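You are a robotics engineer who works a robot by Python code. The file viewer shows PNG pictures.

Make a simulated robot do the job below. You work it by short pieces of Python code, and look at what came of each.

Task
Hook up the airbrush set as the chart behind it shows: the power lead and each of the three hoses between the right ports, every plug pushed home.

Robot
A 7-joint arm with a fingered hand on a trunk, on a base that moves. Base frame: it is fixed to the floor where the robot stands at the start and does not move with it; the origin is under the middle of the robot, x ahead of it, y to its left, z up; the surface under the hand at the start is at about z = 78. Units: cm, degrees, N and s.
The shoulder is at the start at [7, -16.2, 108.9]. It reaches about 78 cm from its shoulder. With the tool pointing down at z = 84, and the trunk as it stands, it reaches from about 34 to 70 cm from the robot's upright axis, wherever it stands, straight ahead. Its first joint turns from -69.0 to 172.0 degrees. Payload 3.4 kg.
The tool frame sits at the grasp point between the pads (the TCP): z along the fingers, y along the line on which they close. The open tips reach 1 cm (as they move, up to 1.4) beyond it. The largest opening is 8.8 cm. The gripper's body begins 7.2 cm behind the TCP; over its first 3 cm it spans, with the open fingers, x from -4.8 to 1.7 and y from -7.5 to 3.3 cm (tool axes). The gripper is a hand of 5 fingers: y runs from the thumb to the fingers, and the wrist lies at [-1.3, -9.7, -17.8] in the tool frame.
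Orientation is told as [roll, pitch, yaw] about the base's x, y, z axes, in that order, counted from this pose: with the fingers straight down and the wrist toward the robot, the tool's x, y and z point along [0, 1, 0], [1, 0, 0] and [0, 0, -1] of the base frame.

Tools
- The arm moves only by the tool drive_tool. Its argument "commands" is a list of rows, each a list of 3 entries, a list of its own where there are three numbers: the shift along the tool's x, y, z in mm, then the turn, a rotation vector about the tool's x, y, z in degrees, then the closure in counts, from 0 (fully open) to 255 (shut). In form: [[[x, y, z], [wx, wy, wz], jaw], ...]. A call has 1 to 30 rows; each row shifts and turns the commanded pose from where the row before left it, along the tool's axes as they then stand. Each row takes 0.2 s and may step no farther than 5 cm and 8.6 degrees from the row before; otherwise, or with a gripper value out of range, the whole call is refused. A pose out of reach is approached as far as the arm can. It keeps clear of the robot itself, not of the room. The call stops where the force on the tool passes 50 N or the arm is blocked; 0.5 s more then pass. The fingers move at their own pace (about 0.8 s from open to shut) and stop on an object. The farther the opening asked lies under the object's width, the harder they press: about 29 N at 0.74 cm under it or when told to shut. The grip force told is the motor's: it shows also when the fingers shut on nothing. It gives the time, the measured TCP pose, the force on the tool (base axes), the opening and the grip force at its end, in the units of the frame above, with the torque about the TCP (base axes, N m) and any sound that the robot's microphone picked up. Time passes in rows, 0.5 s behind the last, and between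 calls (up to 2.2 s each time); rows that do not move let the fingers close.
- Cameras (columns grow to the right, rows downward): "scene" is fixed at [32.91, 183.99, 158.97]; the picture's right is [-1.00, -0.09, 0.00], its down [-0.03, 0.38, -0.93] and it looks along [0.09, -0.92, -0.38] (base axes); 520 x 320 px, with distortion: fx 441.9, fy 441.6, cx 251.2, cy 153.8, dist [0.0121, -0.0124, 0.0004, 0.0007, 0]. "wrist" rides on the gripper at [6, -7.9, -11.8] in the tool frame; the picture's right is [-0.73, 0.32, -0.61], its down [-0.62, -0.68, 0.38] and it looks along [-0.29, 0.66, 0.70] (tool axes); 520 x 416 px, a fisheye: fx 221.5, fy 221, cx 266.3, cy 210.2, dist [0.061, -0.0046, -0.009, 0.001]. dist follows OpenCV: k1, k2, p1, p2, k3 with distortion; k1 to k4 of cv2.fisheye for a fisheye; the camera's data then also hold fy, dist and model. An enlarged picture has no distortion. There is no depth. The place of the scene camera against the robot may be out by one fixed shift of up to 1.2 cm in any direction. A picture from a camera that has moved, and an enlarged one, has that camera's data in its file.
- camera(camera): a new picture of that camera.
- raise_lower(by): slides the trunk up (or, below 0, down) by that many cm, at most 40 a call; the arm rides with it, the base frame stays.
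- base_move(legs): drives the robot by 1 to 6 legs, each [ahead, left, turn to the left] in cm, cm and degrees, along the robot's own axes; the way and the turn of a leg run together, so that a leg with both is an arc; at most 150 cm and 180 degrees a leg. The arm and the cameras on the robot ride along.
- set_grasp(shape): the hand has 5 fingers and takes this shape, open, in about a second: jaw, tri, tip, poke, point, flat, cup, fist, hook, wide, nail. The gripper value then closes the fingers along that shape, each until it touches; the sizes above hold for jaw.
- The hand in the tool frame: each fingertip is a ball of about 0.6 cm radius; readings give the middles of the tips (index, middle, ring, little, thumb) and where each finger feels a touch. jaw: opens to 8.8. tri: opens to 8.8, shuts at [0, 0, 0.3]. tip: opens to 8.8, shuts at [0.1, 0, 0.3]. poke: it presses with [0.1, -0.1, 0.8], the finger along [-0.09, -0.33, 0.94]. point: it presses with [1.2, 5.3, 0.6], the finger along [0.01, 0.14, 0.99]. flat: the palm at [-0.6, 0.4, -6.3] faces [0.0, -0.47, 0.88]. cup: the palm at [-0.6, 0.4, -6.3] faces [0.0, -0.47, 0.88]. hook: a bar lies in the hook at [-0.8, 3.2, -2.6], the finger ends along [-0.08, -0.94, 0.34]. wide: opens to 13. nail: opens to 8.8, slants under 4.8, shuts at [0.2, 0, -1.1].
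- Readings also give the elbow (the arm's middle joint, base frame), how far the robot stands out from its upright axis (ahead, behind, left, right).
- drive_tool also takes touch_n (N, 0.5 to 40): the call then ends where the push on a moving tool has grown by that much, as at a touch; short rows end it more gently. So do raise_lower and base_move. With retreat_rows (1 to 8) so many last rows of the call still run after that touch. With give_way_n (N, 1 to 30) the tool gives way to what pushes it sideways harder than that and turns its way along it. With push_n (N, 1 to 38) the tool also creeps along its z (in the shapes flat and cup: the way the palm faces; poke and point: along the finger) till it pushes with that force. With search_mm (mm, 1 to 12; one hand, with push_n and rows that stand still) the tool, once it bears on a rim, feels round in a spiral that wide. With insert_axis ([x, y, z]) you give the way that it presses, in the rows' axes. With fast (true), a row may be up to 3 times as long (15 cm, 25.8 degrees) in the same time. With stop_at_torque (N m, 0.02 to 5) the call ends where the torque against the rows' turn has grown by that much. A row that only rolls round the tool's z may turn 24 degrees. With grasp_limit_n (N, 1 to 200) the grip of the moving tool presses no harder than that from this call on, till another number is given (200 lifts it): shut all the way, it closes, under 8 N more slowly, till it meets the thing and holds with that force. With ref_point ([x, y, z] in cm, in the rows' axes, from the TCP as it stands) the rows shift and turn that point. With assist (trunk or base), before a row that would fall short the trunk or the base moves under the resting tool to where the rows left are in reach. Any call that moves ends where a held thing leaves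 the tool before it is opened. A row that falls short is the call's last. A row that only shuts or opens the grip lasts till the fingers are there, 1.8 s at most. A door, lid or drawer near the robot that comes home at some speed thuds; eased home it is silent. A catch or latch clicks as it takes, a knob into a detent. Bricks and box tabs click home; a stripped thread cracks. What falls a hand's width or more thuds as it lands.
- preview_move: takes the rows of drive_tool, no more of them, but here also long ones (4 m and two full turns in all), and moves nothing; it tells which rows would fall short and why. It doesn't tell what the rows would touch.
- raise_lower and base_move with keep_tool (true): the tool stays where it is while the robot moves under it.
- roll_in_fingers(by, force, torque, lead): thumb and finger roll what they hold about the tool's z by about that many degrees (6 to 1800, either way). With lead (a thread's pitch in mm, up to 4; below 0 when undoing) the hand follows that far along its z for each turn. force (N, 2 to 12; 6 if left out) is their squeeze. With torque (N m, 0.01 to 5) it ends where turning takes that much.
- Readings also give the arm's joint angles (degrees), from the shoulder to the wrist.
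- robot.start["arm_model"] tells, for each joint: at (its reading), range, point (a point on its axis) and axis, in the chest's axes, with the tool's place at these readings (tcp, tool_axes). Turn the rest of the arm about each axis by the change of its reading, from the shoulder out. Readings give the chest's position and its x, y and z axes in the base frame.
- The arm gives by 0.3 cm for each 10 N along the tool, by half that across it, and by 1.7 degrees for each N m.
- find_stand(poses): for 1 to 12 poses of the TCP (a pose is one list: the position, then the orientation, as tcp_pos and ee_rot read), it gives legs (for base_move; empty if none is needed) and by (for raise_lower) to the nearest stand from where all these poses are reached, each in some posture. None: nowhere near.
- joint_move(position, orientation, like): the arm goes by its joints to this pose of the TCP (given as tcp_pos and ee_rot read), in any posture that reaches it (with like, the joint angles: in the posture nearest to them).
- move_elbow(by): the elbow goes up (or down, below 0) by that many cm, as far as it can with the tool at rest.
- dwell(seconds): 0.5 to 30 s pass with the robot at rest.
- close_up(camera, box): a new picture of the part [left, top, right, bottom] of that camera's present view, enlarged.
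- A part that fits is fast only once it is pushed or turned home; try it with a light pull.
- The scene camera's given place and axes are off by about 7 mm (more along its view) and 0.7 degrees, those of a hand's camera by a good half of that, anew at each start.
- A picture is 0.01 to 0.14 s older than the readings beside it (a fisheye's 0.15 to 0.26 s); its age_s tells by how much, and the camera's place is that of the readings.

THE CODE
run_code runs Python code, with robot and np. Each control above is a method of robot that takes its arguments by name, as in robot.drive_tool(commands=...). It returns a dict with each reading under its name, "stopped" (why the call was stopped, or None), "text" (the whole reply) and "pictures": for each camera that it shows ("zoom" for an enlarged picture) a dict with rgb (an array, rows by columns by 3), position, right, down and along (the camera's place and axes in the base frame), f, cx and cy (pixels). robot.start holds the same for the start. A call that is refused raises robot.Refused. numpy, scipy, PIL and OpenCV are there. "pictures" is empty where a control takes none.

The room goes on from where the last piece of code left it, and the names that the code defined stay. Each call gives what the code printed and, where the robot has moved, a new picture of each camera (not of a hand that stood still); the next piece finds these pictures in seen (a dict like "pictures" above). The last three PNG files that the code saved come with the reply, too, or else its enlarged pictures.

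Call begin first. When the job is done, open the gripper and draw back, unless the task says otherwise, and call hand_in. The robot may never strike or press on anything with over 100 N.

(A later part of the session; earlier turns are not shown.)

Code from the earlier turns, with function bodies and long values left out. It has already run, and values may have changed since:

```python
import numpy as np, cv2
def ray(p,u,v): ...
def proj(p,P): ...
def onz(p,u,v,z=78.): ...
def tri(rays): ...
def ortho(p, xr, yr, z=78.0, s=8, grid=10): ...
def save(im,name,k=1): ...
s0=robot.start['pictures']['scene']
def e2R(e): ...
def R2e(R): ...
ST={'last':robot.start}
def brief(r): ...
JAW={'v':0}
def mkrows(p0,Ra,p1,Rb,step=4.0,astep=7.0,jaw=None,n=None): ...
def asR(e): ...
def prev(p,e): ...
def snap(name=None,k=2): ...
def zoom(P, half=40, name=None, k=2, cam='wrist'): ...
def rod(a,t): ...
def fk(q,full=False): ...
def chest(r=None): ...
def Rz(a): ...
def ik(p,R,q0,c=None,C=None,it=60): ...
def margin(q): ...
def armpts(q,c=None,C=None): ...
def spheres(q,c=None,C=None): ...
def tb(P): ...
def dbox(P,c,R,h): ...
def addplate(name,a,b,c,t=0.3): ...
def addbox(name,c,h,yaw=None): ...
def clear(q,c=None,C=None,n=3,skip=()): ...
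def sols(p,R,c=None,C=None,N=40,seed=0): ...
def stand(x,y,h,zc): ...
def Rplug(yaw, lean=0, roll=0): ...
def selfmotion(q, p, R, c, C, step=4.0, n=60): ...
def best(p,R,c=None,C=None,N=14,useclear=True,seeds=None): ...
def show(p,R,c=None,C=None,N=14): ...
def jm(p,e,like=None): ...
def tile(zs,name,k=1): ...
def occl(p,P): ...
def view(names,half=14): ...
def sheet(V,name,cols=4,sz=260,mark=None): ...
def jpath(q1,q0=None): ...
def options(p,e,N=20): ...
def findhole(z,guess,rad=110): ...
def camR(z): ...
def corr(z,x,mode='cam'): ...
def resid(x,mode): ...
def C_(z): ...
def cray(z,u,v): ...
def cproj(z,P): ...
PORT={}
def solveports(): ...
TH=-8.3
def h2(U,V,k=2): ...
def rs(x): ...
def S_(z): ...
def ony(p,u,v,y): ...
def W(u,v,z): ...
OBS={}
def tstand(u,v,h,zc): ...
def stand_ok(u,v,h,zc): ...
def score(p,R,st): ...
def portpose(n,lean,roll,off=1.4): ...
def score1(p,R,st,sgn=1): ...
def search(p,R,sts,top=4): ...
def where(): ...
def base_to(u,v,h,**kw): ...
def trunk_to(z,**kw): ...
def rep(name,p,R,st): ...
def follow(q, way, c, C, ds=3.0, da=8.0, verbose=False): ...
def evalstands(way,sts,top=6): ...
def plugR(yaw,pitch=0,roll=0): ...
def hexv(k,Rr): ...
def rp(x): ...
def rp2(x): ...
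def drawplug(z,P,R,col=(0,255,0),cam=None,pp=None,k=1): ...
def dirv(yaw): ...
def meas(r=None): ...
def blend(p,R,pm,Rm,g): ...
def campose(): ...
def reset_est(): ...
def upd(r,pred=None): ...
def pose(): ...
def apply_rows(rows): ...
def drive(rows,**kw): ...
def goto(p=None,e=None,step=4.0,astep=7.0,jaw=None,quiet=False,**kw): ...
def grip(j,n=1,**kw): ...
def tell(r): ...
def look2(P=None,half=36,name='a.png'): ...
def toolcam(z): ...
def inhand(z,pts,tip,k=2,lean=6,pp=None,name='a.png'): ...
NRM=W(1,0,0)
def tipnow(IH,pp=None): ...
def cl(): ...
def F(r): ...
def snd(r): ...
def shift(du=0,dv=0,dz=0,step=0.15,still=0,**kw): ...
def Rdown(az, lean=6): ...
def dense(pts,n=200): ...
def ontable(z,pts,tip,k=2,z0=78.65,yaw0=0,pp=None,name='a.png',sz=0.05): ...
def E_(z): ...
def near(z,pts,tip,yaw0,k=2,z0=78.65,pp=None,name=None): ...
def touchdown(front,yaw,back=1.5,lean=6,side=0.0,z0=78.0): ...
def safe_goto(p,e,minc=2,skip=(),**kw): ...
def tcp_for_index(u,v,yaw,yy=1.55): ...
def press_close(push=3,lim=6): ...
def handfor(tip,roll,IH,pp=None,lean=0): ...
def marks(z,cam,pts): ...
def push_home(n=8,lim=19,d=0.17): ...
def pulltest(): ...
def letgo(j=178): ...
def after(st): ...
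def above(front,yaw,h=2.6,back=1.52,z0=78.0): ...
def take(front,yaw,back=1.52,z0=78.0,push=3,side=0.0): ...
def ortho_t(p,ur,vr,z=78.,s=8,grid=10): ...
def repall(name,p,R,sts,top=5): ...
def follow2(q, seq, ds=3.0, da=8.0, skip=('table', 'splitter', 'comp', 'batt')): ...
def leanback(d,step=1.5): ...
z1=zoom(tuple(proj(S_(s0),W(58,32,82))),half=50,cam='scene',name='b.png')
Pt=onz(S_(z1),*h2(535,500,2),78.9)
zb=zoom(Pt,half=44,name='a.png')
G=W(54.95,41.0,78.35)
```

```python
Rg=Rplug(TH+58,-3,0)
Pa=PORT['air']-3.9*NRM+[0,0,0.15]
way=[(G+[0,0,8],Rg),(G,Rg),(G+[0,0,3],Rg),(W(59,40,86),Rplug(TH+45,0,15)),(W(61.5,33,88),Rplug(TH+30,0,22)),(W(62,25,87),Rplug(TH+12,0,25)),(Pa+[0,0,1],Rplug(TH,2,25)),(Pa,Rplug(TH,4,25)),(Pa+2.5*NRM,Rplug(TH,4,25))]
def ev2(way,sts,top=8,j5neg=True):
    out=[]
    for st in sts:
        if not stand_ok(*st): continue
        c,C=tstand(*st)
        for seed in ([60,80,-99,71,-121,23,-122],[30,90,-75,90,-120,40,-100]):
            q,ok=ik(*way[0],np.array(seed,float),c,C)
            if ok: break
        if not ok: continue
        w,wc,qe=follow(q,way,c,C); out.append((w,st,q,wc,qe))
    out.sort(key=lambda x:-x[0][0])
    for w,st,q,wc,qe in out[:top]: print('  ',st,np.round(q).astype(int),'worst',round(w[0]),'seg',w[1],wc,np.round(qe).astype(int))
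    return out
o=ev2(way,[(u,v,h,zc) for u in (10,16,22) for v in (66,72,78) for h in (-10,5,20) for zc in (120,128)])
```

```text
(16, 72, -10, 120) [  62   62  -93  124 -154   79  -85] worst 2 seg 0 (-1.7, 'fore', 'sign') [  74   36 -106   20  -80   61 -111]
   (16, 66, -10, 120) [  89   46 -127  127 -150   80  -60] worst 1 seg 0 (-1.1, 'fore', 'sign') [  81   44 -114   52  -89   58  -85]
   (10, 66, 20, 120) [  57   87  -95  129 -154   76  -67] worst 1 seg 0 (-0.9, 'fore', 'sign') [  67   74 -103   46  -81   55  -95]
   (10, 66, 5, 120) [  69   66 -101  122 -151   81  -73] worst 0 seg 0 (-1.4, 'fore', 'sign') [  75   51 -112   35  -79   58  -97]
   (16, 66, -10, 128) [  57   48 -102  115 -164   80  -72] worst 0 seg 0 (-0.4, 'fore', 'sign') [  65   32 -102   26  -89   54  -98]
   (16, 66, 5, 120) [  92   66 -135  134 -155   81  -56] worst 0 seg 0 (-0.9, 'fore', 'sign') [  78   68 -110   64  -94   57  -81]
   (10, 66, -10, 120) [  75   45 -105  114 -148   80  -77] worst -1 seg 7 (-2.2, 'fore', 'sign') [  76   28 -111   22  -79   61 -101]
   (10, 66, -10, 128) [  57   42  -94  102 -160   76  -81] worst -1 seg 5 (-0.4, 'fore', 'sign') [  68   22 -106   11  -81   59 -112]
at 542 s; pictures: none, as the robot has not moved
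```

```python
for sA in [(8,95,5,124),(12,92,3,124),(10,90,5,126),(14,90,8,126)]:
    c,C=tstand(*sA); q,ok=ik(G+[0,0,8],Rg,np.array([60,80,-99,71,-121,23,-122.]),c,C); print(sA,ok,np.round(q))
    sB=(19,74,20,126); sC=(21.5,64,25,126)
    m1=(W(60,40,86),Rplug(TH+35,0,15)); m2=(W(62,30,87),Rplug(TH+15,0,23))
    seq=[(G+[0,0,8],Rg,sA),(G,Rg,sA),(G+[0,0,3],Rg,sA),(*m1,sA),(*m1,sB),(*m2,sB),(*m2,sC),(Pa+[0,0,1],Rplug(TH,2,25),sC),(Pa+2.5*NRM,Rplug(TH,4,25),sC)]
    follow2(q,seq,skip=('table',))
```

```text
(8, 95, 5, 124) True [  60.   80.  -98.   72. -126.   27. -119.]
   0 [  39   68  -82   55 -128   19 -121] 35 (1.8, 'flange', 'sign')
   1 [  44   73  -85   63 -129   22 -118] 35 (2.1, 'flange', 'sign')
   2 [  64   54  -92   21  -85   48 -150] 19 (1.4, 'fore', 'sign')
   3 [  12   94  -63  111 -138   50  -58] 26 (1.2, 'fore', 'sign')
   4 [ -3  96 -50  86 -96  38 -82] 34 (1.3, 'fore', 'sign')
   5 [  -1  102  -59  108 -119   38  -46] 36 (3.3, 'palm', 'gauge')
   6 [  4  97 -71  84 -88  27 -69] 41 (2.5, 'palm', 'comp')
   7 [  5  93 -68  78 -88  29 -71] 52 (0.1, 'palm', 'comp')
(12, 92, 3, 124) True [  58.   84.  -97.   88. -142.   32. -103.]
   0 [  33   73  -77   73 -151   26  -97] 13 (1.8, 'flange', 'sign')
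   1 [  29   77  -70   79 -147   30 -103] 17 (2.1, 'flange', 'sign')
   2 [  67   68  -98   58 -103   47 -121] 30 (1.4, 'fore', 'sign')
   3 [  15   94  -66  111 -138   50  -58] 26 (1.2, 'fore', 'sign')
   4 [ -4  96 -50  86 -96  37 -82] 34 (1.3, 'fore', 'sign')
   5 [  -2  102  -58  108 -119   38  -46] 36 (3.3, 'palm', 'gauge')
   6 [  3  97 -70  84 -88  27 -69] 41 (2.5, 'palm', 'comp')
   7 [  8  93 -71  78 -88  29 -71] 52 (0.1, 'palm', 'comp')
(10, 90, 5, 126) True [  56.   81.  -98.   85. -146.   33.  -96.]
   0 [  31   70  -76   69 -154   27  -94] 10 (1.8, 'flange', 'sign')
   1 [  28   74  -69   76 -150   31 -100] 14 (2.1, 'flange', 'sign')
   2 [  65   65  -99   55 -102   45 -119] 27 (1.4, 'fore', 'sign')
   3 [  19   93  -69  111 -138   51  -58] 26 (1.2, 'fore', 'sign')
   4 [ -4  96 -49  86 -96  37 -82] 34 (1.2, 'fore', 'sign')
   5 [  -2  102  -58  108 -119   38  -46] 36 (3.3, 'palm', 'gauge')
   6 [  3  97 -70  84 -88  27 -69] 41 (2.5, 'palm', 'comp')
   7 [  8  93 -70  78 -88  29 -71] 52 (0.1, 'palm', 'comp')
(14, 90, 8, 126) True [  51.   90. -100.   93. -157.   30.  -83.]
   0 [  -1   74  -45   78 -163   28  -89] 1 (1.7, 'flange', 'sign')
   1 [  -9   79  -37   85 -159   30  -90] 5 (2.1, 'flange', 'sign')
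   2 [  28   75  -54   69 -116   51 -115] 20 (1.4, 'fore', 'sign')
   3 [   5   94  -56  111 -138   50  -57] 26 (1.3, 'fore', 'sign')
   4 [ -4  96 -50  86 -96  38 -82] 34 (1.3, 'fore', 'sign')
   5 [  -2  102  -58  108 -119   38  -46] 36 (3.3, 'palm', 'gauge')
   6 [  3  97 -70  84 -88  27 -69] 41 (2.5, 'palm', 'comp')
   7 [  9  93 -71  78 -88  29 -71] 52 (0.1, 'palm', 'comp')
at 542 s; pictures: none, as the robot has not moved
```

```python
r=safe_goto(W(63.5,38,103),Rplug(TH,0,22),step=2.5)
r=base_to(16,78,20,keep_tool=True); cl()
r=safe_goto(W(62,52,98),Rplug(TH+20,0,12),step=2.5); cl()
r=trunk_to(132,keep_tool=True)
r=base_to(8,95,7,keep_tool=True); cl()
r=trunk_to(126,keep_tool=True); cl()
```

```text
t 543.2 stop None pos [68.31, 28.52, 103.02] rot [0.1, 21.8, -98.0] F [-0.5, -0.1, 1.1] T [0.01, 0.02, 0.0] w 2.62 ff 0.0
   q [22.9, 88.4, -66.9, 115.2, -122.6, 65.3, -26.0] elb [53.05, 17.7, 140.37] base [30.48, 60.31, 16.7] chest [30.75, 59.46, 143.0]
t 547.9 stop None pos [68.42, 28.46, 102.89] rot [-0.1, 22.1, -98.5] F [0.3, -0.5, -0.9] T [-0.03, 0.0, 0.05] w 2.62 ff 0.1
   q [25.2, 85.5, -62.4, 84.7, -107.9, 58.6, -62.3] elb [46.58, 30.38, 139.05] base [27.36, 74.37, 11.4] chest [27.34, 74.13, 142.83]
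   stand [ 16.3  77.5  19.7 142.8]
[(8.0, 'fing', 'sign'), (8.4, 'palm', 'sign'), (10.9, 'thumb', 'sign'), (11.0, 'flange', 'sign')]
t 550.2 stop None pos [68.91, 42.79, 97.91] rot [0.1, 12.0, -78.4] F [0.5, 0.1, -0.9] T [-0.02, -0.01, 0.01] w 2.62 ff 0.2
   q [26.7, 69.5, -65.6, 102.2, -140.4, 76.3, -46.4] elb [49.43, 34.07, 131.82] base [27.36, 74.37, 11.5] chest [27.34, 74.18, 142.83]
[(11.6, 'palm', 'sign'), (12.5, 'fing', 'sign'), (14.4, 'flange', 'sign'), (16.2, 'cam', 'wall')]
t 552.6 stop None pos [68.8, 42.71, 98.09] rot [0.1, 12.0, -78.4] F [-1.1, 0.4, -0.4] T [0.0, 0.02, 0.0] w 2.62 ff 0.1
   q [79.5, 81.3, -110.6, 117.8, -126.3, 81.1, -43.4] elb [50.13, 32.04, 129.98] base [27.35, 74.37, 11.5] chest [27.27, 74.2, 132.15]
t 559.3 stop None pos [68.89, 42.63, 97.97] rot [0.0, 12.1, -78.6] F [0.0, -0.3, -0.7] T [0.02, 0.03, -0.01] w 2.62 ff 0.1
   q [81.0, 64.5, -108.2, 69.6, -112.2, 63.0, -85.9] elb [42.86, 49.92, 128.77] base [21.21, 93.54, -1.5] chest [21.61, 93.04, 132.0]
   stand [  7.5  95.6   6.8 132. ]
[(11.4, 'palm', 'sign'), (12.4, 'fing', 'sign'), (14.3, 'flange', 'sign'), (16.0, 'cam', 'wall')]
t 560.8 stop None pos [68.87, 42.61, 98.07] rot [0.1, 12.1, -78.6] F [-0.1, -0.4, -0.7] T [-0.04, -0.02, 0.0] w 2.62 ff 0.0
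   q [90.3, 68.1, -108.0, 75.2, -111.5, 71.7, -88.5] elb [41.27, 48.86, 125.09] base [21.21, 93.54, -1.5] chest [21.58, 93.08, 125.89]
[(11.6, 'palm', 'sign'), (12.5, 'fing', 'sign'), (14.5, 'flange', 'sign'), (16.0, 'cam', 'wall')]
at 561 s; pictures: scene, wrist
```

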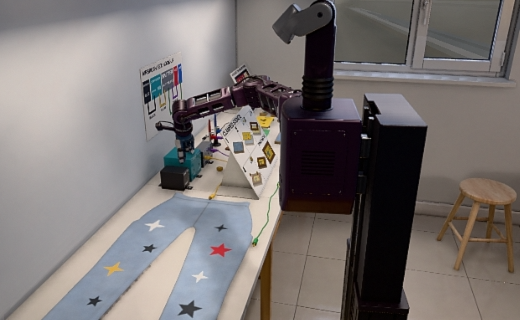

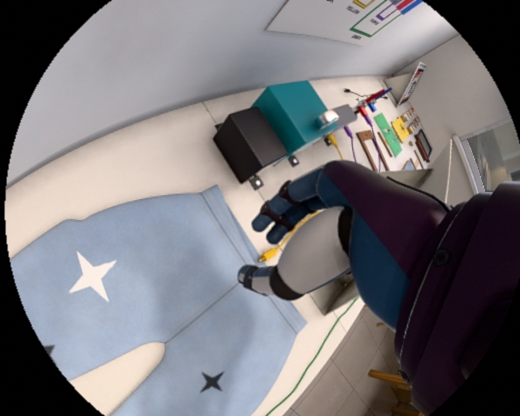

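```python
r=safe_goto(W(56,49,88),Rg,step=2.0,astep=5); cl()
r=safe_goto(W(55.2,44,82.5),Rg,step=1.2,skip=('table',)); cl()
r=goto(W(54.95,41.0,81.0),Rg,step=0.5,touch_n=4); cl()
zb=zoom(W(55,41.5,78.8),half=44,name='a.png')
z1=zoom(tuple(proj(S_(s0),W(50,42,90))),half=60,cam='scene',name='b.png')
```

```text
t 563.7 stop None pos [62.68, 40.53, 88.06] rot [-2.8, 0.0, -40.4] F [-0.4, -0.1, -0.2] T [-0.02, -0.01, 0.02] w 2.62 ff 0.1
   q [75.3, 79.7, -115.0, 87.7, -142.9, 37.3, -94.5] elb [34.65, 46.93, 122.56] base [21.21, 93.54, -1.5] chest [21.53, 93.08, 125.9]
[(9.0, 'flange', 'sign'), (9.0, 'palm', 'sign'), (10.8, 'fing', 'sign'), (11.5, 'fore', 'sign')]
t 565.6 stop None pos [60.87, 35.75, 82.68] rot [-3.0, -0.2, -40.2] F [-0.4, 0.3, -0.7] T [0.03, 0.0, -0.01] w 2.62 ff 0.0
   q [64.7, 73.9, -116.2, 69.9, -145.1, 21.5, -89.4] elb [36.63, 48.04, 119.95] base [21.21, 93.54, -1.5] chest [21.53, 93.08, 125.9]
[(5.0, 'flange', 'sign'), (6.3, 'palm', 'sign'), (6.3, 'wrist', 'sign'), (6.4, 'fore', 'sign')]
t 568.2 stop None pos [60.15, 32.63, 80.98] rot [-3.3, 0.3, -40.4] F [-0.6, -1.0, -0.2] T [-0.01, -0.03, 0.0] w 2.62 ff 0.0
   q [62.8, 69.7, -121.3, 57.6, -135.8, 11.9, -94.5] elb [38.18, 48.67, 118.29] base [21.21, 93.54, -1.5] chest [21.54, 93.07, 125.9]
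[(2.3, 'flange', 'sign'), (3.1, 'fore', 'sign'), (3.1, 'wrist', 'sign'), (5.3, 'palm', 'sign')]
at 568 s; pictures: scene, wrist, a.png, b.png
```

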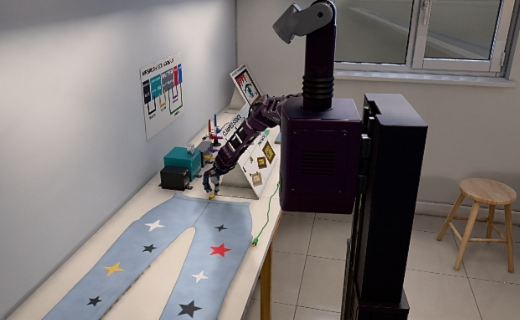

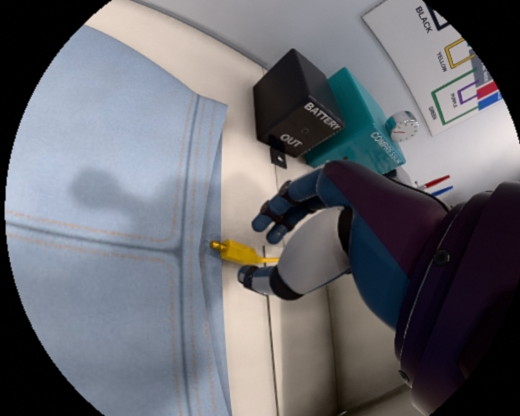

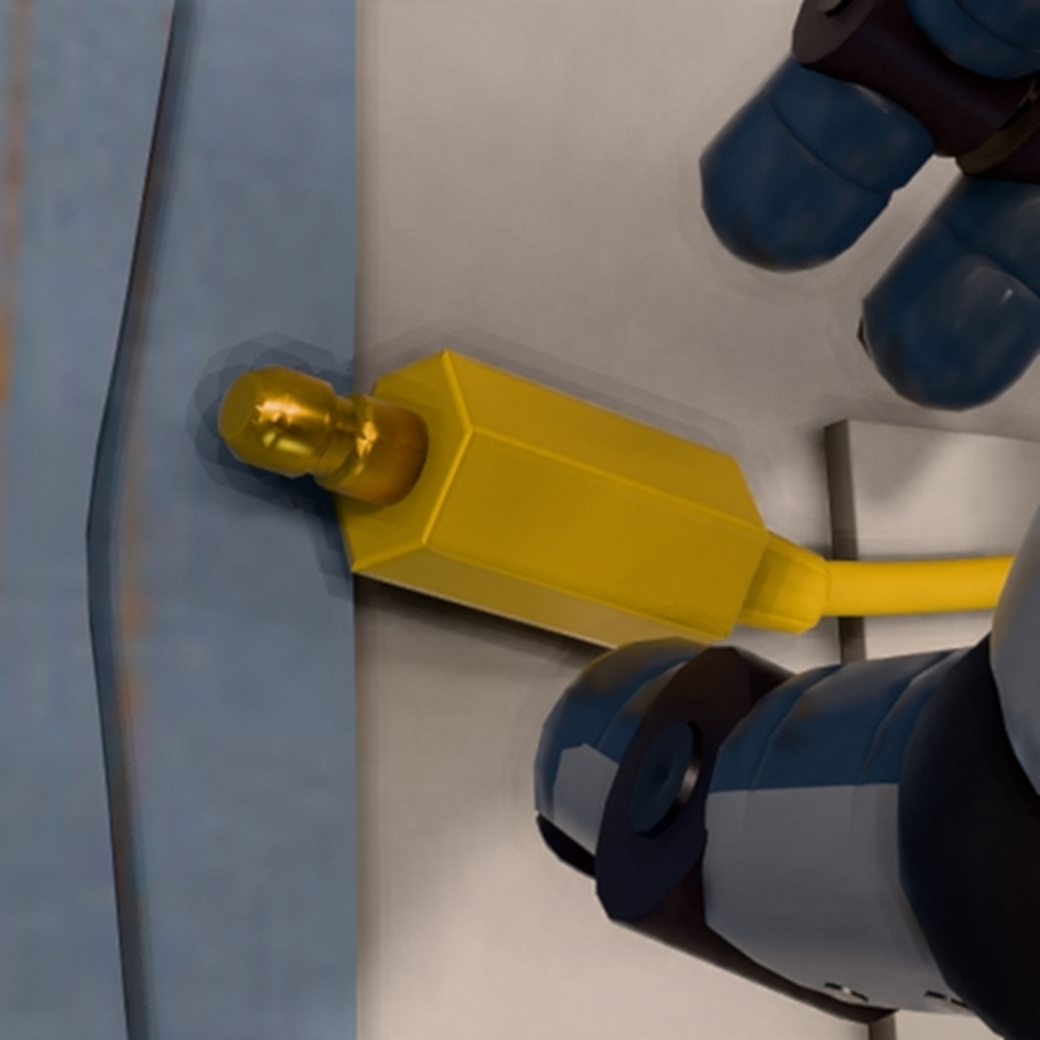

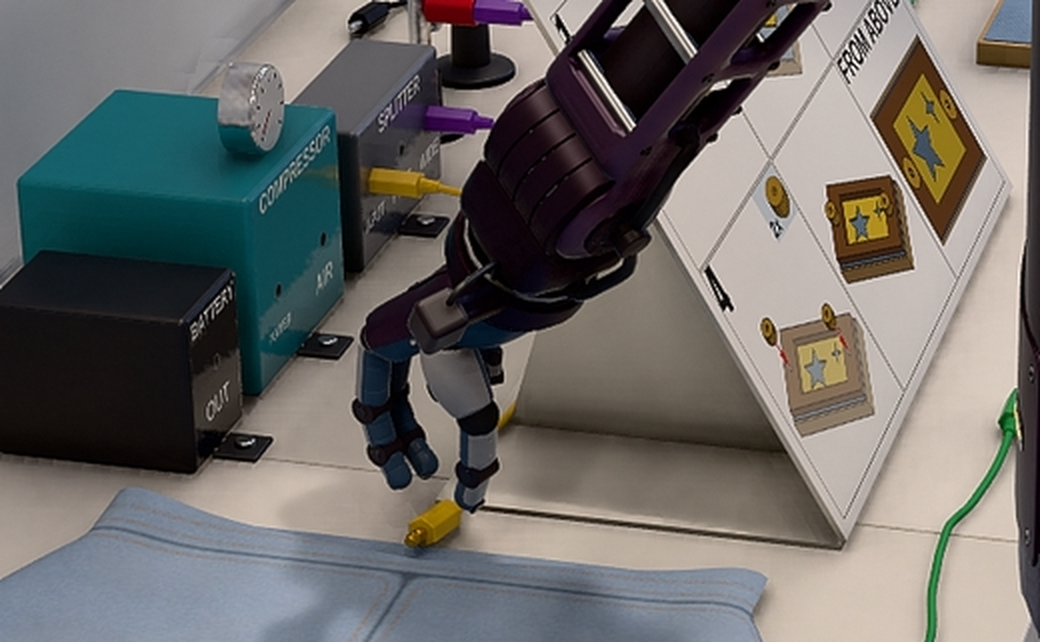

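```python
front,yaw=near(zb,[(2,0,(447,351)),(1,0,(469,428)),(0,0,(428,543)),(5,0,(353,570)),(3,0,(377,379)),(2,1,(735,460)),(1,1,(767,531)),(0,1,(724,640))],(238,405),TH+82,z0=78.8,name='a.png')
print('plate corner',tb(onz(E_(zb),*h2(826,426,2),78.0)), 'cloth',tb(onz(E_(zb),*h2(355,800,2),78.05)))
```

```text
front [60.68 34.18 78.84] table [55.11 42.58 78.84] in tool [ 1.6  -0.66  2.08] yaw,pitch,roll [71.   4.9 33. ] res [-0.3  0.1  0.6  0.5 -1.4 -0.4  0.5 -0.5  0.6  1.  -0.3 -0.3 -0.2  0.9
  0.5 -1.  -0.1 -0.2  0.5  1.6  0.8]
plate corner [55.89655775 38.29266154 78.        ] cloth [53.12180535 42.48505184 78.05      ]
at 568 s; pictures: a.png
```

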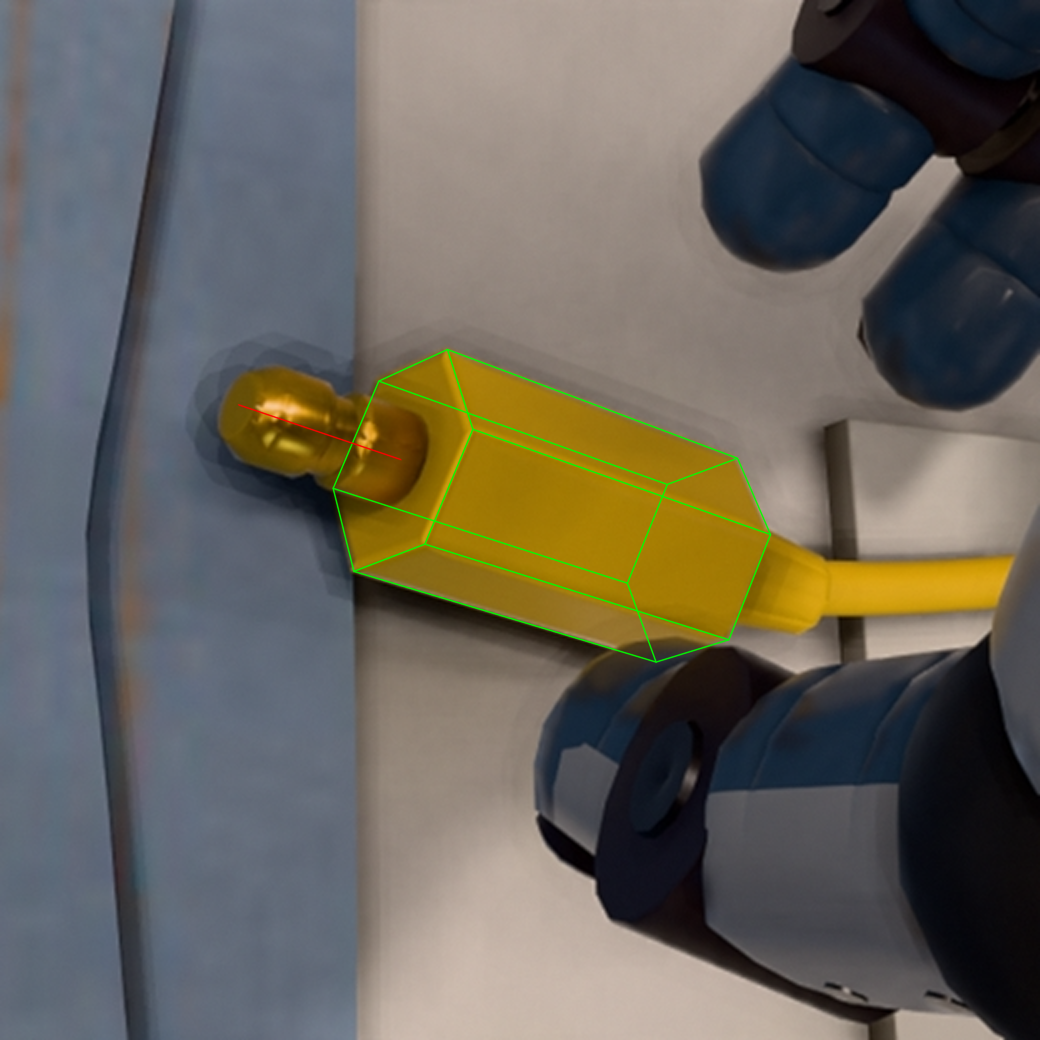

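```python
Rg=Rplug(TH+61,-1,0); G=front-1.52*dirv(yaw)
q,ok=ik(np.array([G[0],G[1],78.7]),Rg,np.array(ST['last']['joint angles'],float)); print(clear(q,n=3,skip=('table',)))
r=grip(176,1)
r=goto([G[0],G[1],80.4],Rg,step=0.3,astep=1.5,touch_n=3)
r=goto([G[0],G[1],78.5],Rg,step=0.15,touch_n=3); print(np.round(pose()[0],2),np.round(G,2)); tell(r)
zb=zoom(pose()[0]+pose()[1]@[0.5,0,0.4],half=44,name='a.png')
```

```text
[(2.0, 'flange', 'sign'), (2.0, 'fore', 'sign'), (2.0, 'wrist', 'sign')]
t 569.7 stop None pos [60.18, 32.88, 80.31] rot [-0.9, 0.2, -37.3] F [0.3, -0.5, -0.3] T [0.03, -0.02, 0.0] w 2.79 ff 0.1
   q [60.5, 68.9, -121.5, 54.6, -135.7, 5.3, -94.6] elb [37.99, 48.99, 118.07] base [21.21, 93.54, -1.5] chest [21.54, 93.07, 125.9]
t 572.5 stop stopped in row 12: the force on the tool changed by as much as was asked; the commanded pose now lies on the row's line, as far along as the tool got pos [60.38, 32.77, 78.93] rot [-0.9, 0.2, -37.3] F [-0.2, -0.2, -0.2] T [0.04, -0.02, -0.03] w 2.75 ff 0.1
   q [57.4, 66.2, -121.0, 50.1, -134.8, 3.0, -93.8] elb [38.75, 49.28, 116.81] base [21.21, 93.54, -1.5] chest [21.54, 93.07, 125.89]
[60.33 32.72 78.97] [60.19 32.74 78.84]
w 2.75 ff 0.1 F [-0.2, -0.2, -0.2] tips [[0.72, 1.93, 0.27], [-0.66, 1.82, 0.37], [0.01, -2.11, 0.19]] touch None []
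at 573 s; pictures: scene, wrist, a.png
```

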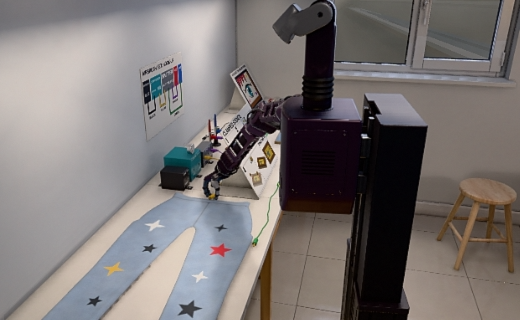

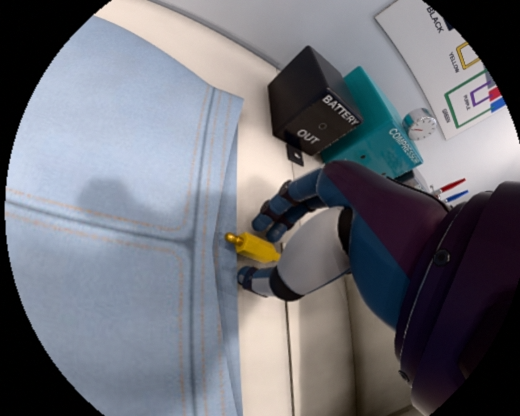

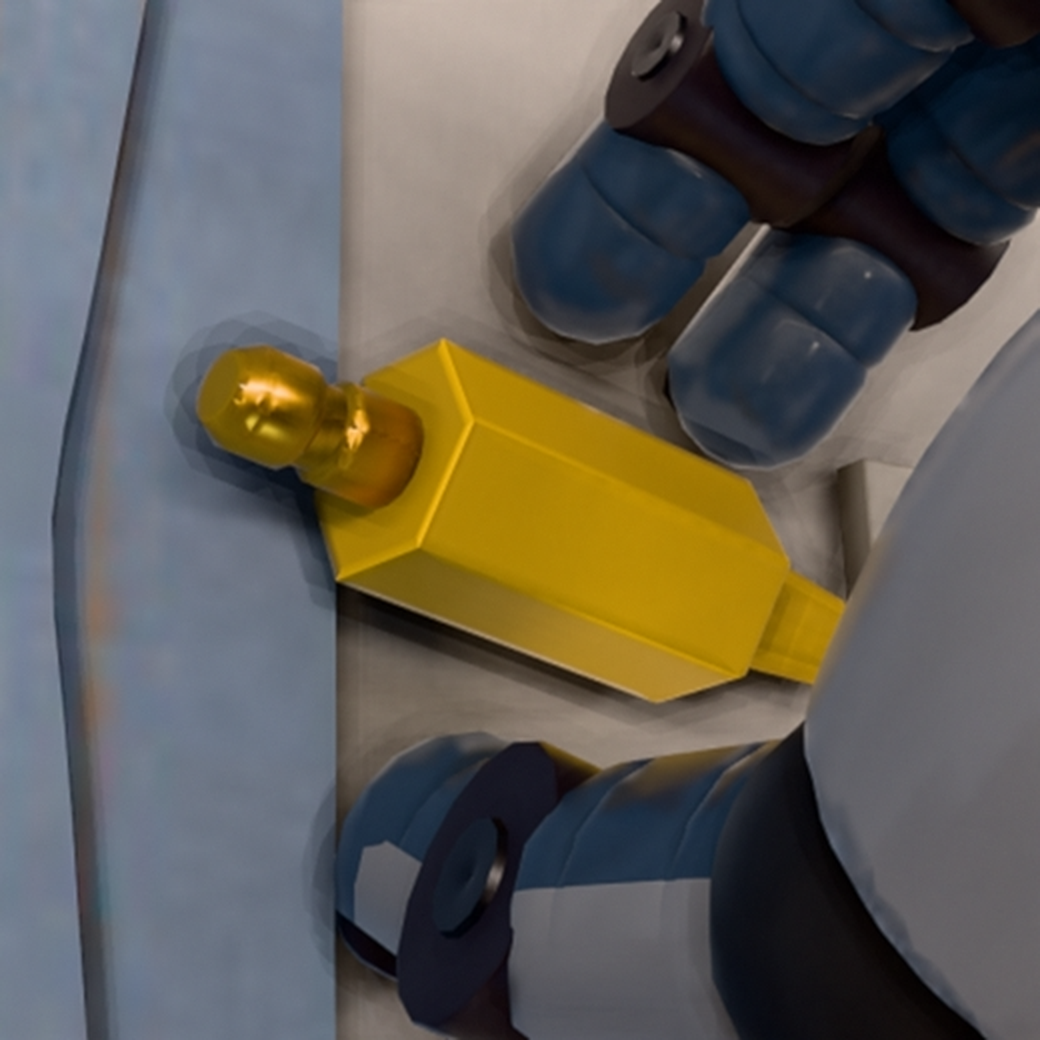

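```python
r=drive([[[0,0,0],[0,0,0],JAW['v']]]*4,push_n=3); print(np.round(pose()[0],2)); tell(r)
r=press_close(3,14)
a=zoom(pose()[0]+pose()[1]@[1.0,0,0.4],half=36,name='a.png')
```

```text
[60.25 32.72 79.03]
w 2.8 ff 0.0 F [-0.1, 0.7, 2.7] tips [[0.72, 1.93, 0.27], [-0.66, 1.82, 0.37], [0.01, -2.11, 0.19]] touch [[1.11, 1.98, 0.98], None, None, None, None] []
None [54.87 41.04 79.15]
w 0.76 ff 10.3 F [0.5, -0.9, 4.8] tips [[0.82, 0.76, 0.42], [-0.73, 0.93, 0.43], [-0.04, -1.48, 0.31]] touch [[0.64, 0.92, 0.95], [-0.68, 0.42, 0.54], None, None, [0.01, -1.04, 0.2]] []
at 575 s; pictures: scene, wrist, a.png
```

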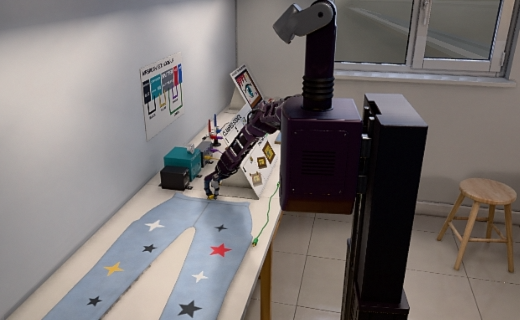

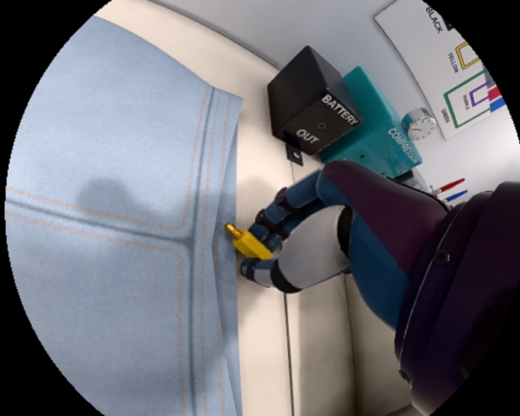

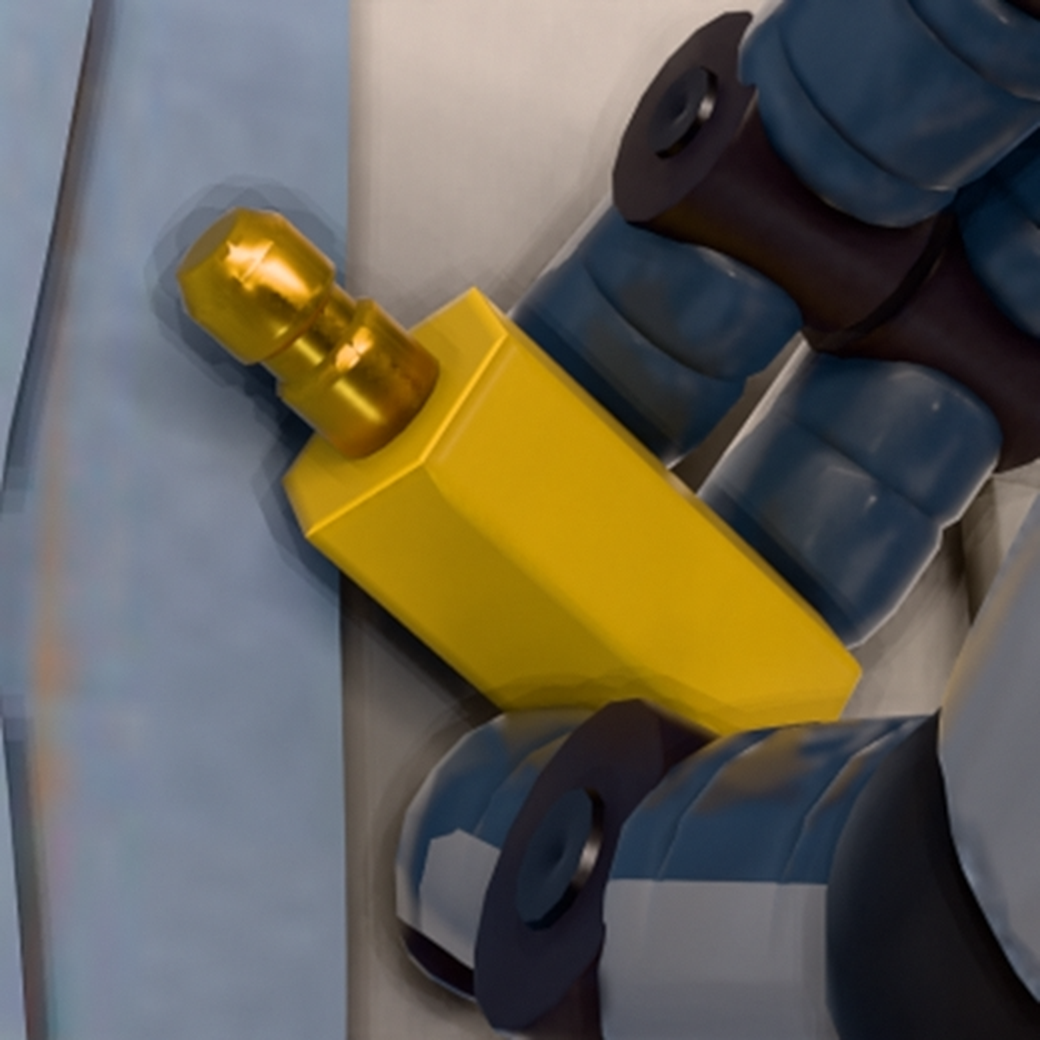

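```python
r=grip(255,3); tell(r)
r=shift(0,0,0.8,step=0.25,still=2); tell(r)
r=shift(0.8,0.3,1.5,step=0.5,still=2); tell(r)
a=zoom(pose()[0]+pose()[1]@[1.0,0,0.4],half=36,name='a.png')
```

```text
w 0.83 ff 14.4 F [2.6, -0.6, 3.8] tips [[0.69, 0.92, 0.37], [-0.81, 0.82, 0.35], [-0.05, -1.17, 0.19]] touch [[0.69, 0.66, 0.46], [-0.75, 0.57, 0.47], None, None, [-0.04, -0.92, 0.22]] []
stop: None | tcp [54.93 41.07 79.86] F [ 0.2  0.3 -0.4] w 0.86 ff 13.5 []
w 0.86 ff 13.5 F [0.2, 0.3, -0.4] tips [[0.69, 0.92, 0.37], [-0.92, 0.76, 0.32], [-0.05, -1.17, 0.19]] touch [[0.79, 0.47, 0.21], [-0.82, 0.38, 0.38], None, None, [-0.04, -0.83, 0.24]] []
stop: None | tcp [55.67 41.37 81.32] F [-0.4  0.1 -0.4] w 0.79 ff 14.0 []
w 0.79 ff 14.0 F [-0.4, 0.2, -0.4] tips [[0.82, 0.81, 0.29], [-0.92, 0.76, 0.32], [-0.14, -1.18, 0.18]] touch [[0.78, 0.44, 0.36], [-0.85, 0.45, 0.4], None, None, [-0.04, -0.9, 0.2]] []
at 579 s; pictures: scene, wrist, a.png
```

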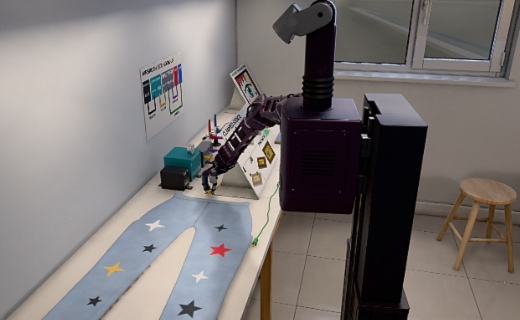

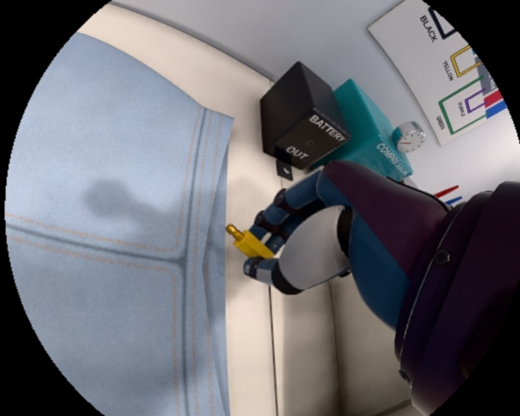

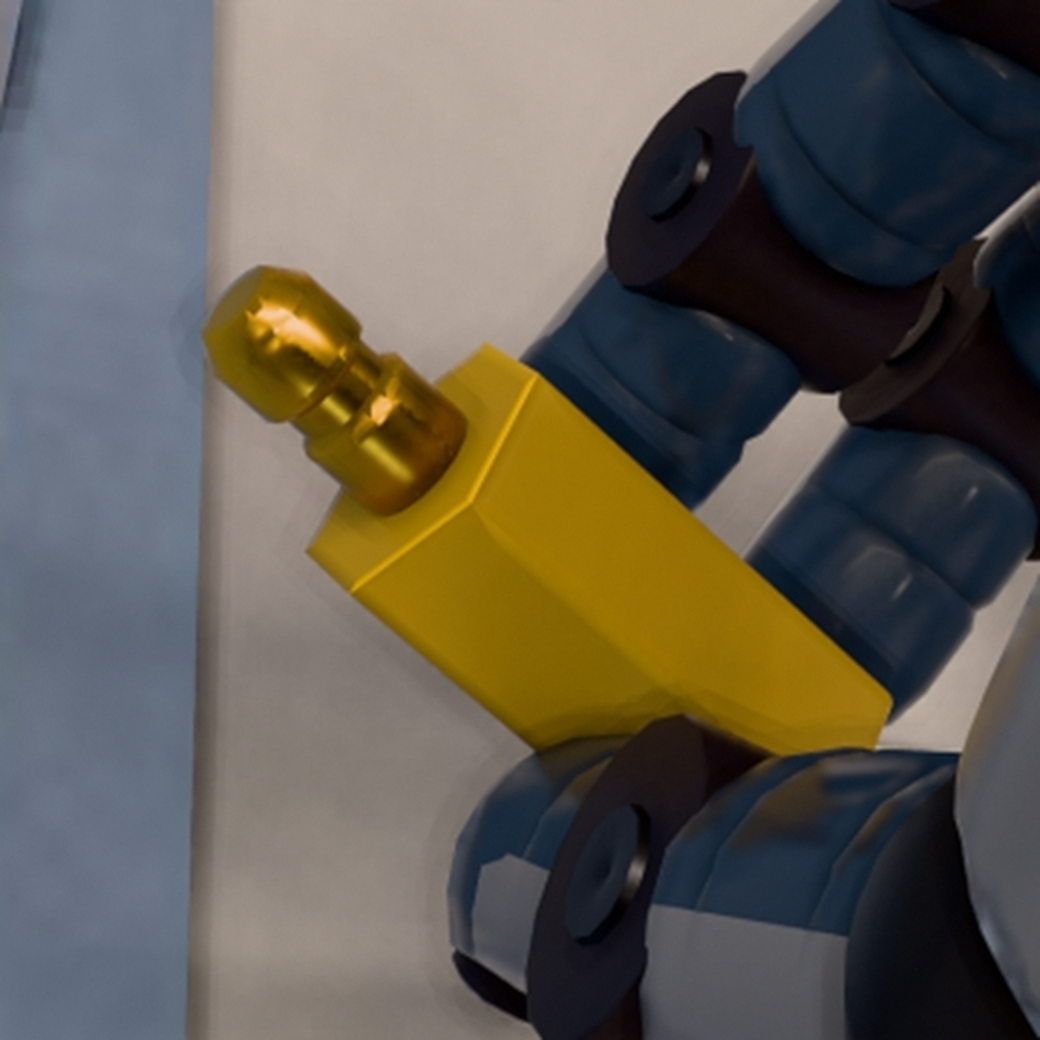

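```python
q0=np.array(ST['last']['joint angles'],float); p0,R0_=pose(); sA=where()
sB=(17,78,15,127); sC=(21.5,64,25,127)
m0=(W(60,41,84),Rplug(TH+52,0,14)); m1=(W(61,38,86.5),Rplug(TH+45,-4,25)); m2=(W(61.5,30,87),Rplug(TH+32,-2,28)); m3=(W(62,23,86),Rplug(TH+12,2,27))
seq=[(p0,R0_,sA),(*m0,sA),(*m0,sB),(*m1,sB),(*m1,sC),(*m2,sC),(*m3,sC),(Pa+[0,0,1],Rplug(TH,4,25),sC),(Pa+2.5*NRM,Rplug(TH,8,25),sC)]
follow2(q0,seq,skip=('table',))
```

```text
fail at seg 0 1.0 [  53.   54.  -72.   19.  -88.   42. -172.]
at 579 s; pictures: none, as the robot has not moved
```

```python
ma=(W(57.5,41.5,83),Rplug(TH+55,0,7))
for sa,sB in [((13,89,8,126),(18,79,15,127)),((14,88,12,126),(19,77,20,127))]:
  seq=[(p0,R0_,sA),(*ma,sA),(*ma,sa),(*m0,sa),(*m0,sB),(*m1,sB),(*m1,(21.5,70,25,127)),(*m2,(21.5,70,25,127)),(*m2,sC),(*m3,sC),(Pa+[0,0,1],Rplug(TH,4,25),sC),(Pa+2.5*NRM,Rplug(TH,8,25),sC)]
  follow2(q0,seq,skip=('table',)); print()
```

```text
0 [  60   65 -108   43  -76   22 -156] 16 (1.7, 'fore', 'sign')
   1 [  51   80  -97   79 -133   28 -100] 31 (1.7, 'fore', 'sign')
   2 [  52   75  -90   68 -108   35 -126] 46 (0.8, 'fore', 'sign')
   3 [  20   87  -69   99 -139   40  -83] 25 (-0.1, 'fore', 'sign')
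   4 [  39   86  -80   86 -107   47 -112] 34 (0.7, 'fore', 'sign')
   5 [   3   98  -62  109 -124   38  -75] 35 (3.1, 'fore', 'sign')
   6 [  8 101 -72  93 -92  26 -96] 40 (2.1, 'palm', 'gauge')
   7 [   1  100  -61  104 -110   32  -74] 40 (2.1, 'palm', 'gauge')
   8 [  7  99 -74  91 -95  24 -72] 44 (2.6, 'palm', 'gauge')
   9 [  7  95 -74  83 -92  24 -65] 50 (2.8, 'palm', 'comp')
   10 [  8  92 -73  79 -94  24 -62] 55 (0.6, 'palm', 'comp')

   0 [  60   65 -108   43  -76   22 -156] 16 (1.7, 'fore', 'sign')
   1 [  39   85  -89   84 -140   27  -90] 24 (1.7, 'fore', 'sign')
   2 [  42   81  -85   74 -111   33 -119] 48 (0.7, 'fore', 'sign')
   3 [  23   92  -80  104 -147   37  -68] 17 (0.1, 'fore', 'sign')
   4 [  11   93  -61   92 -107   40 -103] 38 (1.2, 'fore', 'sign')
   5 [   1   98  -60  109 -124   38  -74] 35 (3.7, 'fore', 'sign')
   6 [  5 101 -70  93 -92  25 -96] 40 (2.1, 'palm', 'gauge')
   7 [   2  100  -62  104 -110   33  -75] 40 (2.1, 'palm', 'gauge')
   8 [  5 100 -72  91 -94  23 -72] 44 (2.6, 'palm', 'gauge')
   9 [  4  95 -72  83 -92  24 -65] 50 (2.8, 'palm', 'comp')
   10 [  6  92 -71  79 -94  24 -62] 55 (0.6, 'palm', 'comp')
at 579 s; pictures: none, as the robot has not moved
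```

```python
ma=(W(57.5,46,83),Rplug(TH+55,0,7)); m0=(W(60.5,46,84.5),Rplug(TH+50,-2,16)); m1=(W(61,42,86.5),Rplug(TH+45,-4,25))
sa=(12,91,6,126); sB=(18,81,17,127)
seq=[(p0,R0_,sA),(*ma,sA),(*ma,sa),(*m0,sa),(*m0,sB),(*m1,sB),(*m1,(21.5,70,25,127)),(*m2,(21.5,70,25,127)),(*m2,sC),(*m3,sC)]
follow2(q0,seq,skip=('table',))
```

```text
0 [  77   65 -134   60 -101   17 -118] 6 (4.2, 'flange', 'sign')
   1 [  63   76 -109   82 -137   32  -94] 20 (6.2, 'fore', 'sign')
   2 [  62   69  -99   69 -110   43 -120] 38 (5.8, 'fore', 'sign')
   3 [  34   87  -81  102 -136   46  -81] 28 (4.4, 'fore', 'sign')
   4 [  37   88  -79   90 -109   47 -106] 34 (3.8, 'fore', 'sign')
   5 [  -4   95  -50  114 -128   46  -69] 30 (4.0, 'fing', 'batt')
   6 [  6 101 -71  93 -92  26 -96] 34 (2.1, 'palm', 'gauge')
   7 [   3  100  -63  104 -110   33  -75] 40 (2.1, 'palm', 'gauge')
   8 [  5 100 -73  91 -94  23 -72] 44 (2.6, 'palm', 'gauge')
at 579 s; pictures: none, as the robot has not moved
```

```python
sk=('table',)
r=safe_goto(*ma,step=0.8,astep=2.5,minc=1.0,skip=sk); cl()
r=base_to(*sa[:3],keep_tool=True); cl()
r=safe_goto(*m0,step=0.8,astep=2.5,skip=sk); cl()
r=base_to(*sB[:3],keep_tool=True); cl(); tell(r)
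z1=zoom(tuple(proj(S_(s0),W(58,32,84))),half=60,cam='scene',name='b.png')
```

```text
t 580.7 stop None pos [63.45, 37.23, 82.91] rot [0.1, 6.9, -43.2] F [0.1, -0.2, -0.1] T [-0.04, 0.0, 0.04] w 0.76 ff 14.0
   q [75.3, 67.7, -128.6, 63.3, -110.8, 20.0, -112.1] elb [40.06, 48.95, 120.52] base [21.21, 93.54, -1.5] chest [21.47, 93.08, 125.73]
[(6.5, 'fore', 'sign'), (6.5, 'wrist', 'sign'), (6.6, 'flange', 'sign'), (8.4, 'palm', 'batt')]
t 582.8 stop None pos [63.4, 37.18, 82.91] rot [0.1, 6.9, -43.1] F [-0.5, -0.3, -0.1] T [0.01, 0.0, -0.01] w 0.76 ff 13.7
   q [72.9, 76.4, -122.3, 85.0, -140.5, 30.9, -86.7] elb [39.4, 42.21, 121.3] base [25.31, 88.12, -1.7] chest [25.15, 87.83, 125.8]
   stand [ 12.3  90.9   6.6 125.8]
[(6.4, 'wrist', 'sign'), (6.5, 'flange', 'sign'), (6.5, 'fore', 'sign'), (8.5, 'palm', 'batt')]
t 584.3 stop None pos [66.62, 36.82, 84.5] rot [-2.1, 16.0, -48.5] F [-0.6, 0.2, -0.1] T [-0.01, -0.01, -0.03] w 0.76 ff 13.7
   q [77.0, 69.8, -120.1, 72.4, -107.3, 38.1, -113.9] elb [43.33, 43.28, 121.32] base [25.31, 88.13, -1.7] chest [25.27, 87.89, 125.64]
[(6.1, 'palm', 'batt'), (6.2, 'fing', 'batt'), (6.2, 'fore', 'sign'), (6.8, 'wrist', 'sign')]
t 588.9 stop None pos [66.38, 36.96, 84.56] rot [-2.1, 16.0, -48.5] F [0.5, -0.7, -0.4] T [-0.01, 0.0, -0.01] w 0.75 ff 14.4
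   q [71.9, 88.4, -118.8, 105.2, -135.4, 47.7, -79.6] elb [46.63, 32.91, 123.51] base [29.39, 77.4, 8.6] chest [29.39, 77.34, 125.7]
   stand [ 17.9  80.8  16.9 125.7]
[(4.6, 'fore', 'sign'), (6.3, 'palm', 'batt'), (6.4, 'fing', 'batt'), (6.7, 'wrist', 'sign')]
w 0.75 ff 14.4 F [0.5, -0.7, -0.4] tips [[0.67, 0.7, 0.33], [-0.86, 0.81, 0.32], [-0.14, -1.18, 0.18]] touch [[0.61, 0.4, 0.26], [-0.95, 0.39, 0.32], None, None, [-0.1, -0.87, 0.11]] []
at 589 s; pictures: scene, wrist, b.png
```

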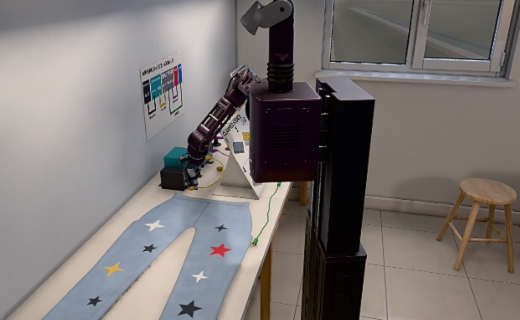

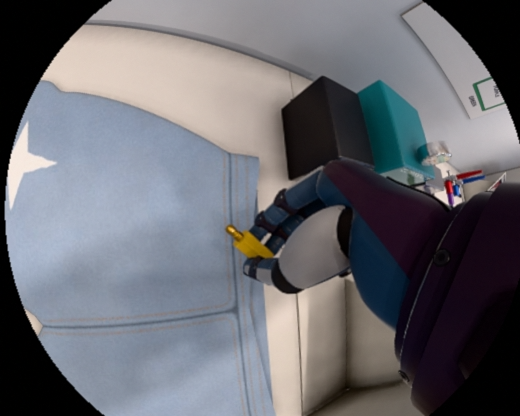

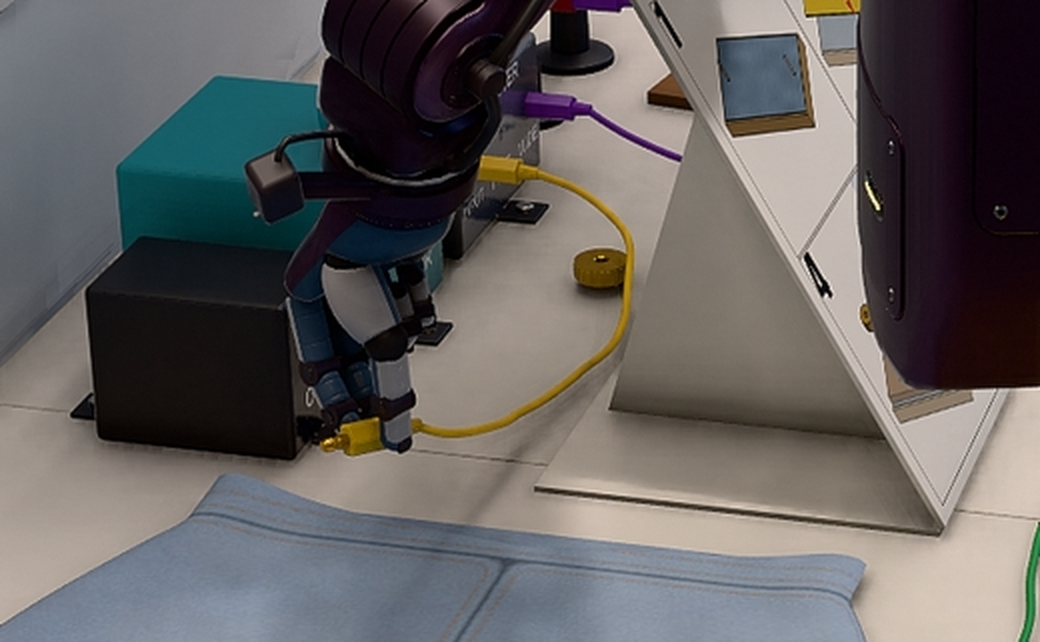

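```python
r=safe_goto(*m1,step=0.8,astep=2.5,skip=sk); cl()
r=base_to(21.3,70,25,keep_tool=True); cl()
r=safe_goto(W(61.8,33,86.5),Rplug(TH+36,-2,26),step=0.8,astep=2.5,minc=1.5,skip=sk); cl(); tell(r)
z1=zoom(tuple(proj(S_(s0),W(58,25,84))),half=60,cam='scene',name='b.png')
```

```text
t 591.2 stop None pos [66.61, 32.83, 86.5] rot [-4.1, 25.1, -53.4] F [0.1, 0.2, -0.2] T [-0.03, -0.01, -0.02] w 0.75 ff 13.6
   q [74.4, 89.9, -114.7, 92.8, -109.0, 49.1, -105.2] elb [45.76, 32.6, 123.78] base [29.39, 77.4, 8.6] chest [29.39, 77.33, 125.7]
[(3.9, 'fore', 'sign'), (4.1, 'fing', 'batt'), (4.7, 'palm', 'batt'), (5.3, 'wrist', 'sign')]
t 595.4 stop None pos [66.58, 32.88, 86.51] rot [-3.8, 24.9, -53.3] F [-0.5, -0.3, -0.9] T [-0.01, 0.01, -0.03] w 0.75 ff 13.9
   q [67.7, 97.1, -114.0, 116.1, -126.1, 53.7, -75.7] elb [50.19, 23.12, 125.16] base [31.04, 66.73, 17.0] chest [31.46, 66.13, 125.69]
   stand [ 21.1  70.5  25.3 125.7]
[(4.0, 'fing', 'batt'), (4.2, 'fore', 'sign'), (4.6, 'palm', 'batt'), (5.3, 'wrist', 'sign')]
t 598.5 stop None pos [65.83, 23.71, 86.38] rot [-2.3, 25.9, -62.5] F [-0.3, -1.0, -0.3] T [-0.03, -0.05, -0.02] w 0.75 ff 14.1
   q [64.6, 102.6, -113.4, 101.2, -111.3, 42.6, -89.9] elb [47.3, 22.56, 126.41] base [31.04, 66.73, 17.0] chest [31.44, 66.1, 125.69]
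[(2.2, 'palm', 'comp'), (2.3, 'fing', 'comp'), (3.0, 'palm', 'gauge'), (3.7, 'fing', 'batt')]
w 0.75 ff 14.1 F [-0.3, -1.0, -0.3] tips [[0.67, 0.7, 0.33], [-0.86, 0.81, 0.32], [-0.14, -1.18, 0.18]] touch [[0.68, 0.4, 0.33], [-0.93, 0.36, 0.26], None, None, [-0.1, -0.85, 0.23]] []
at 598 s; pictures: scene, wrist, b.png
```

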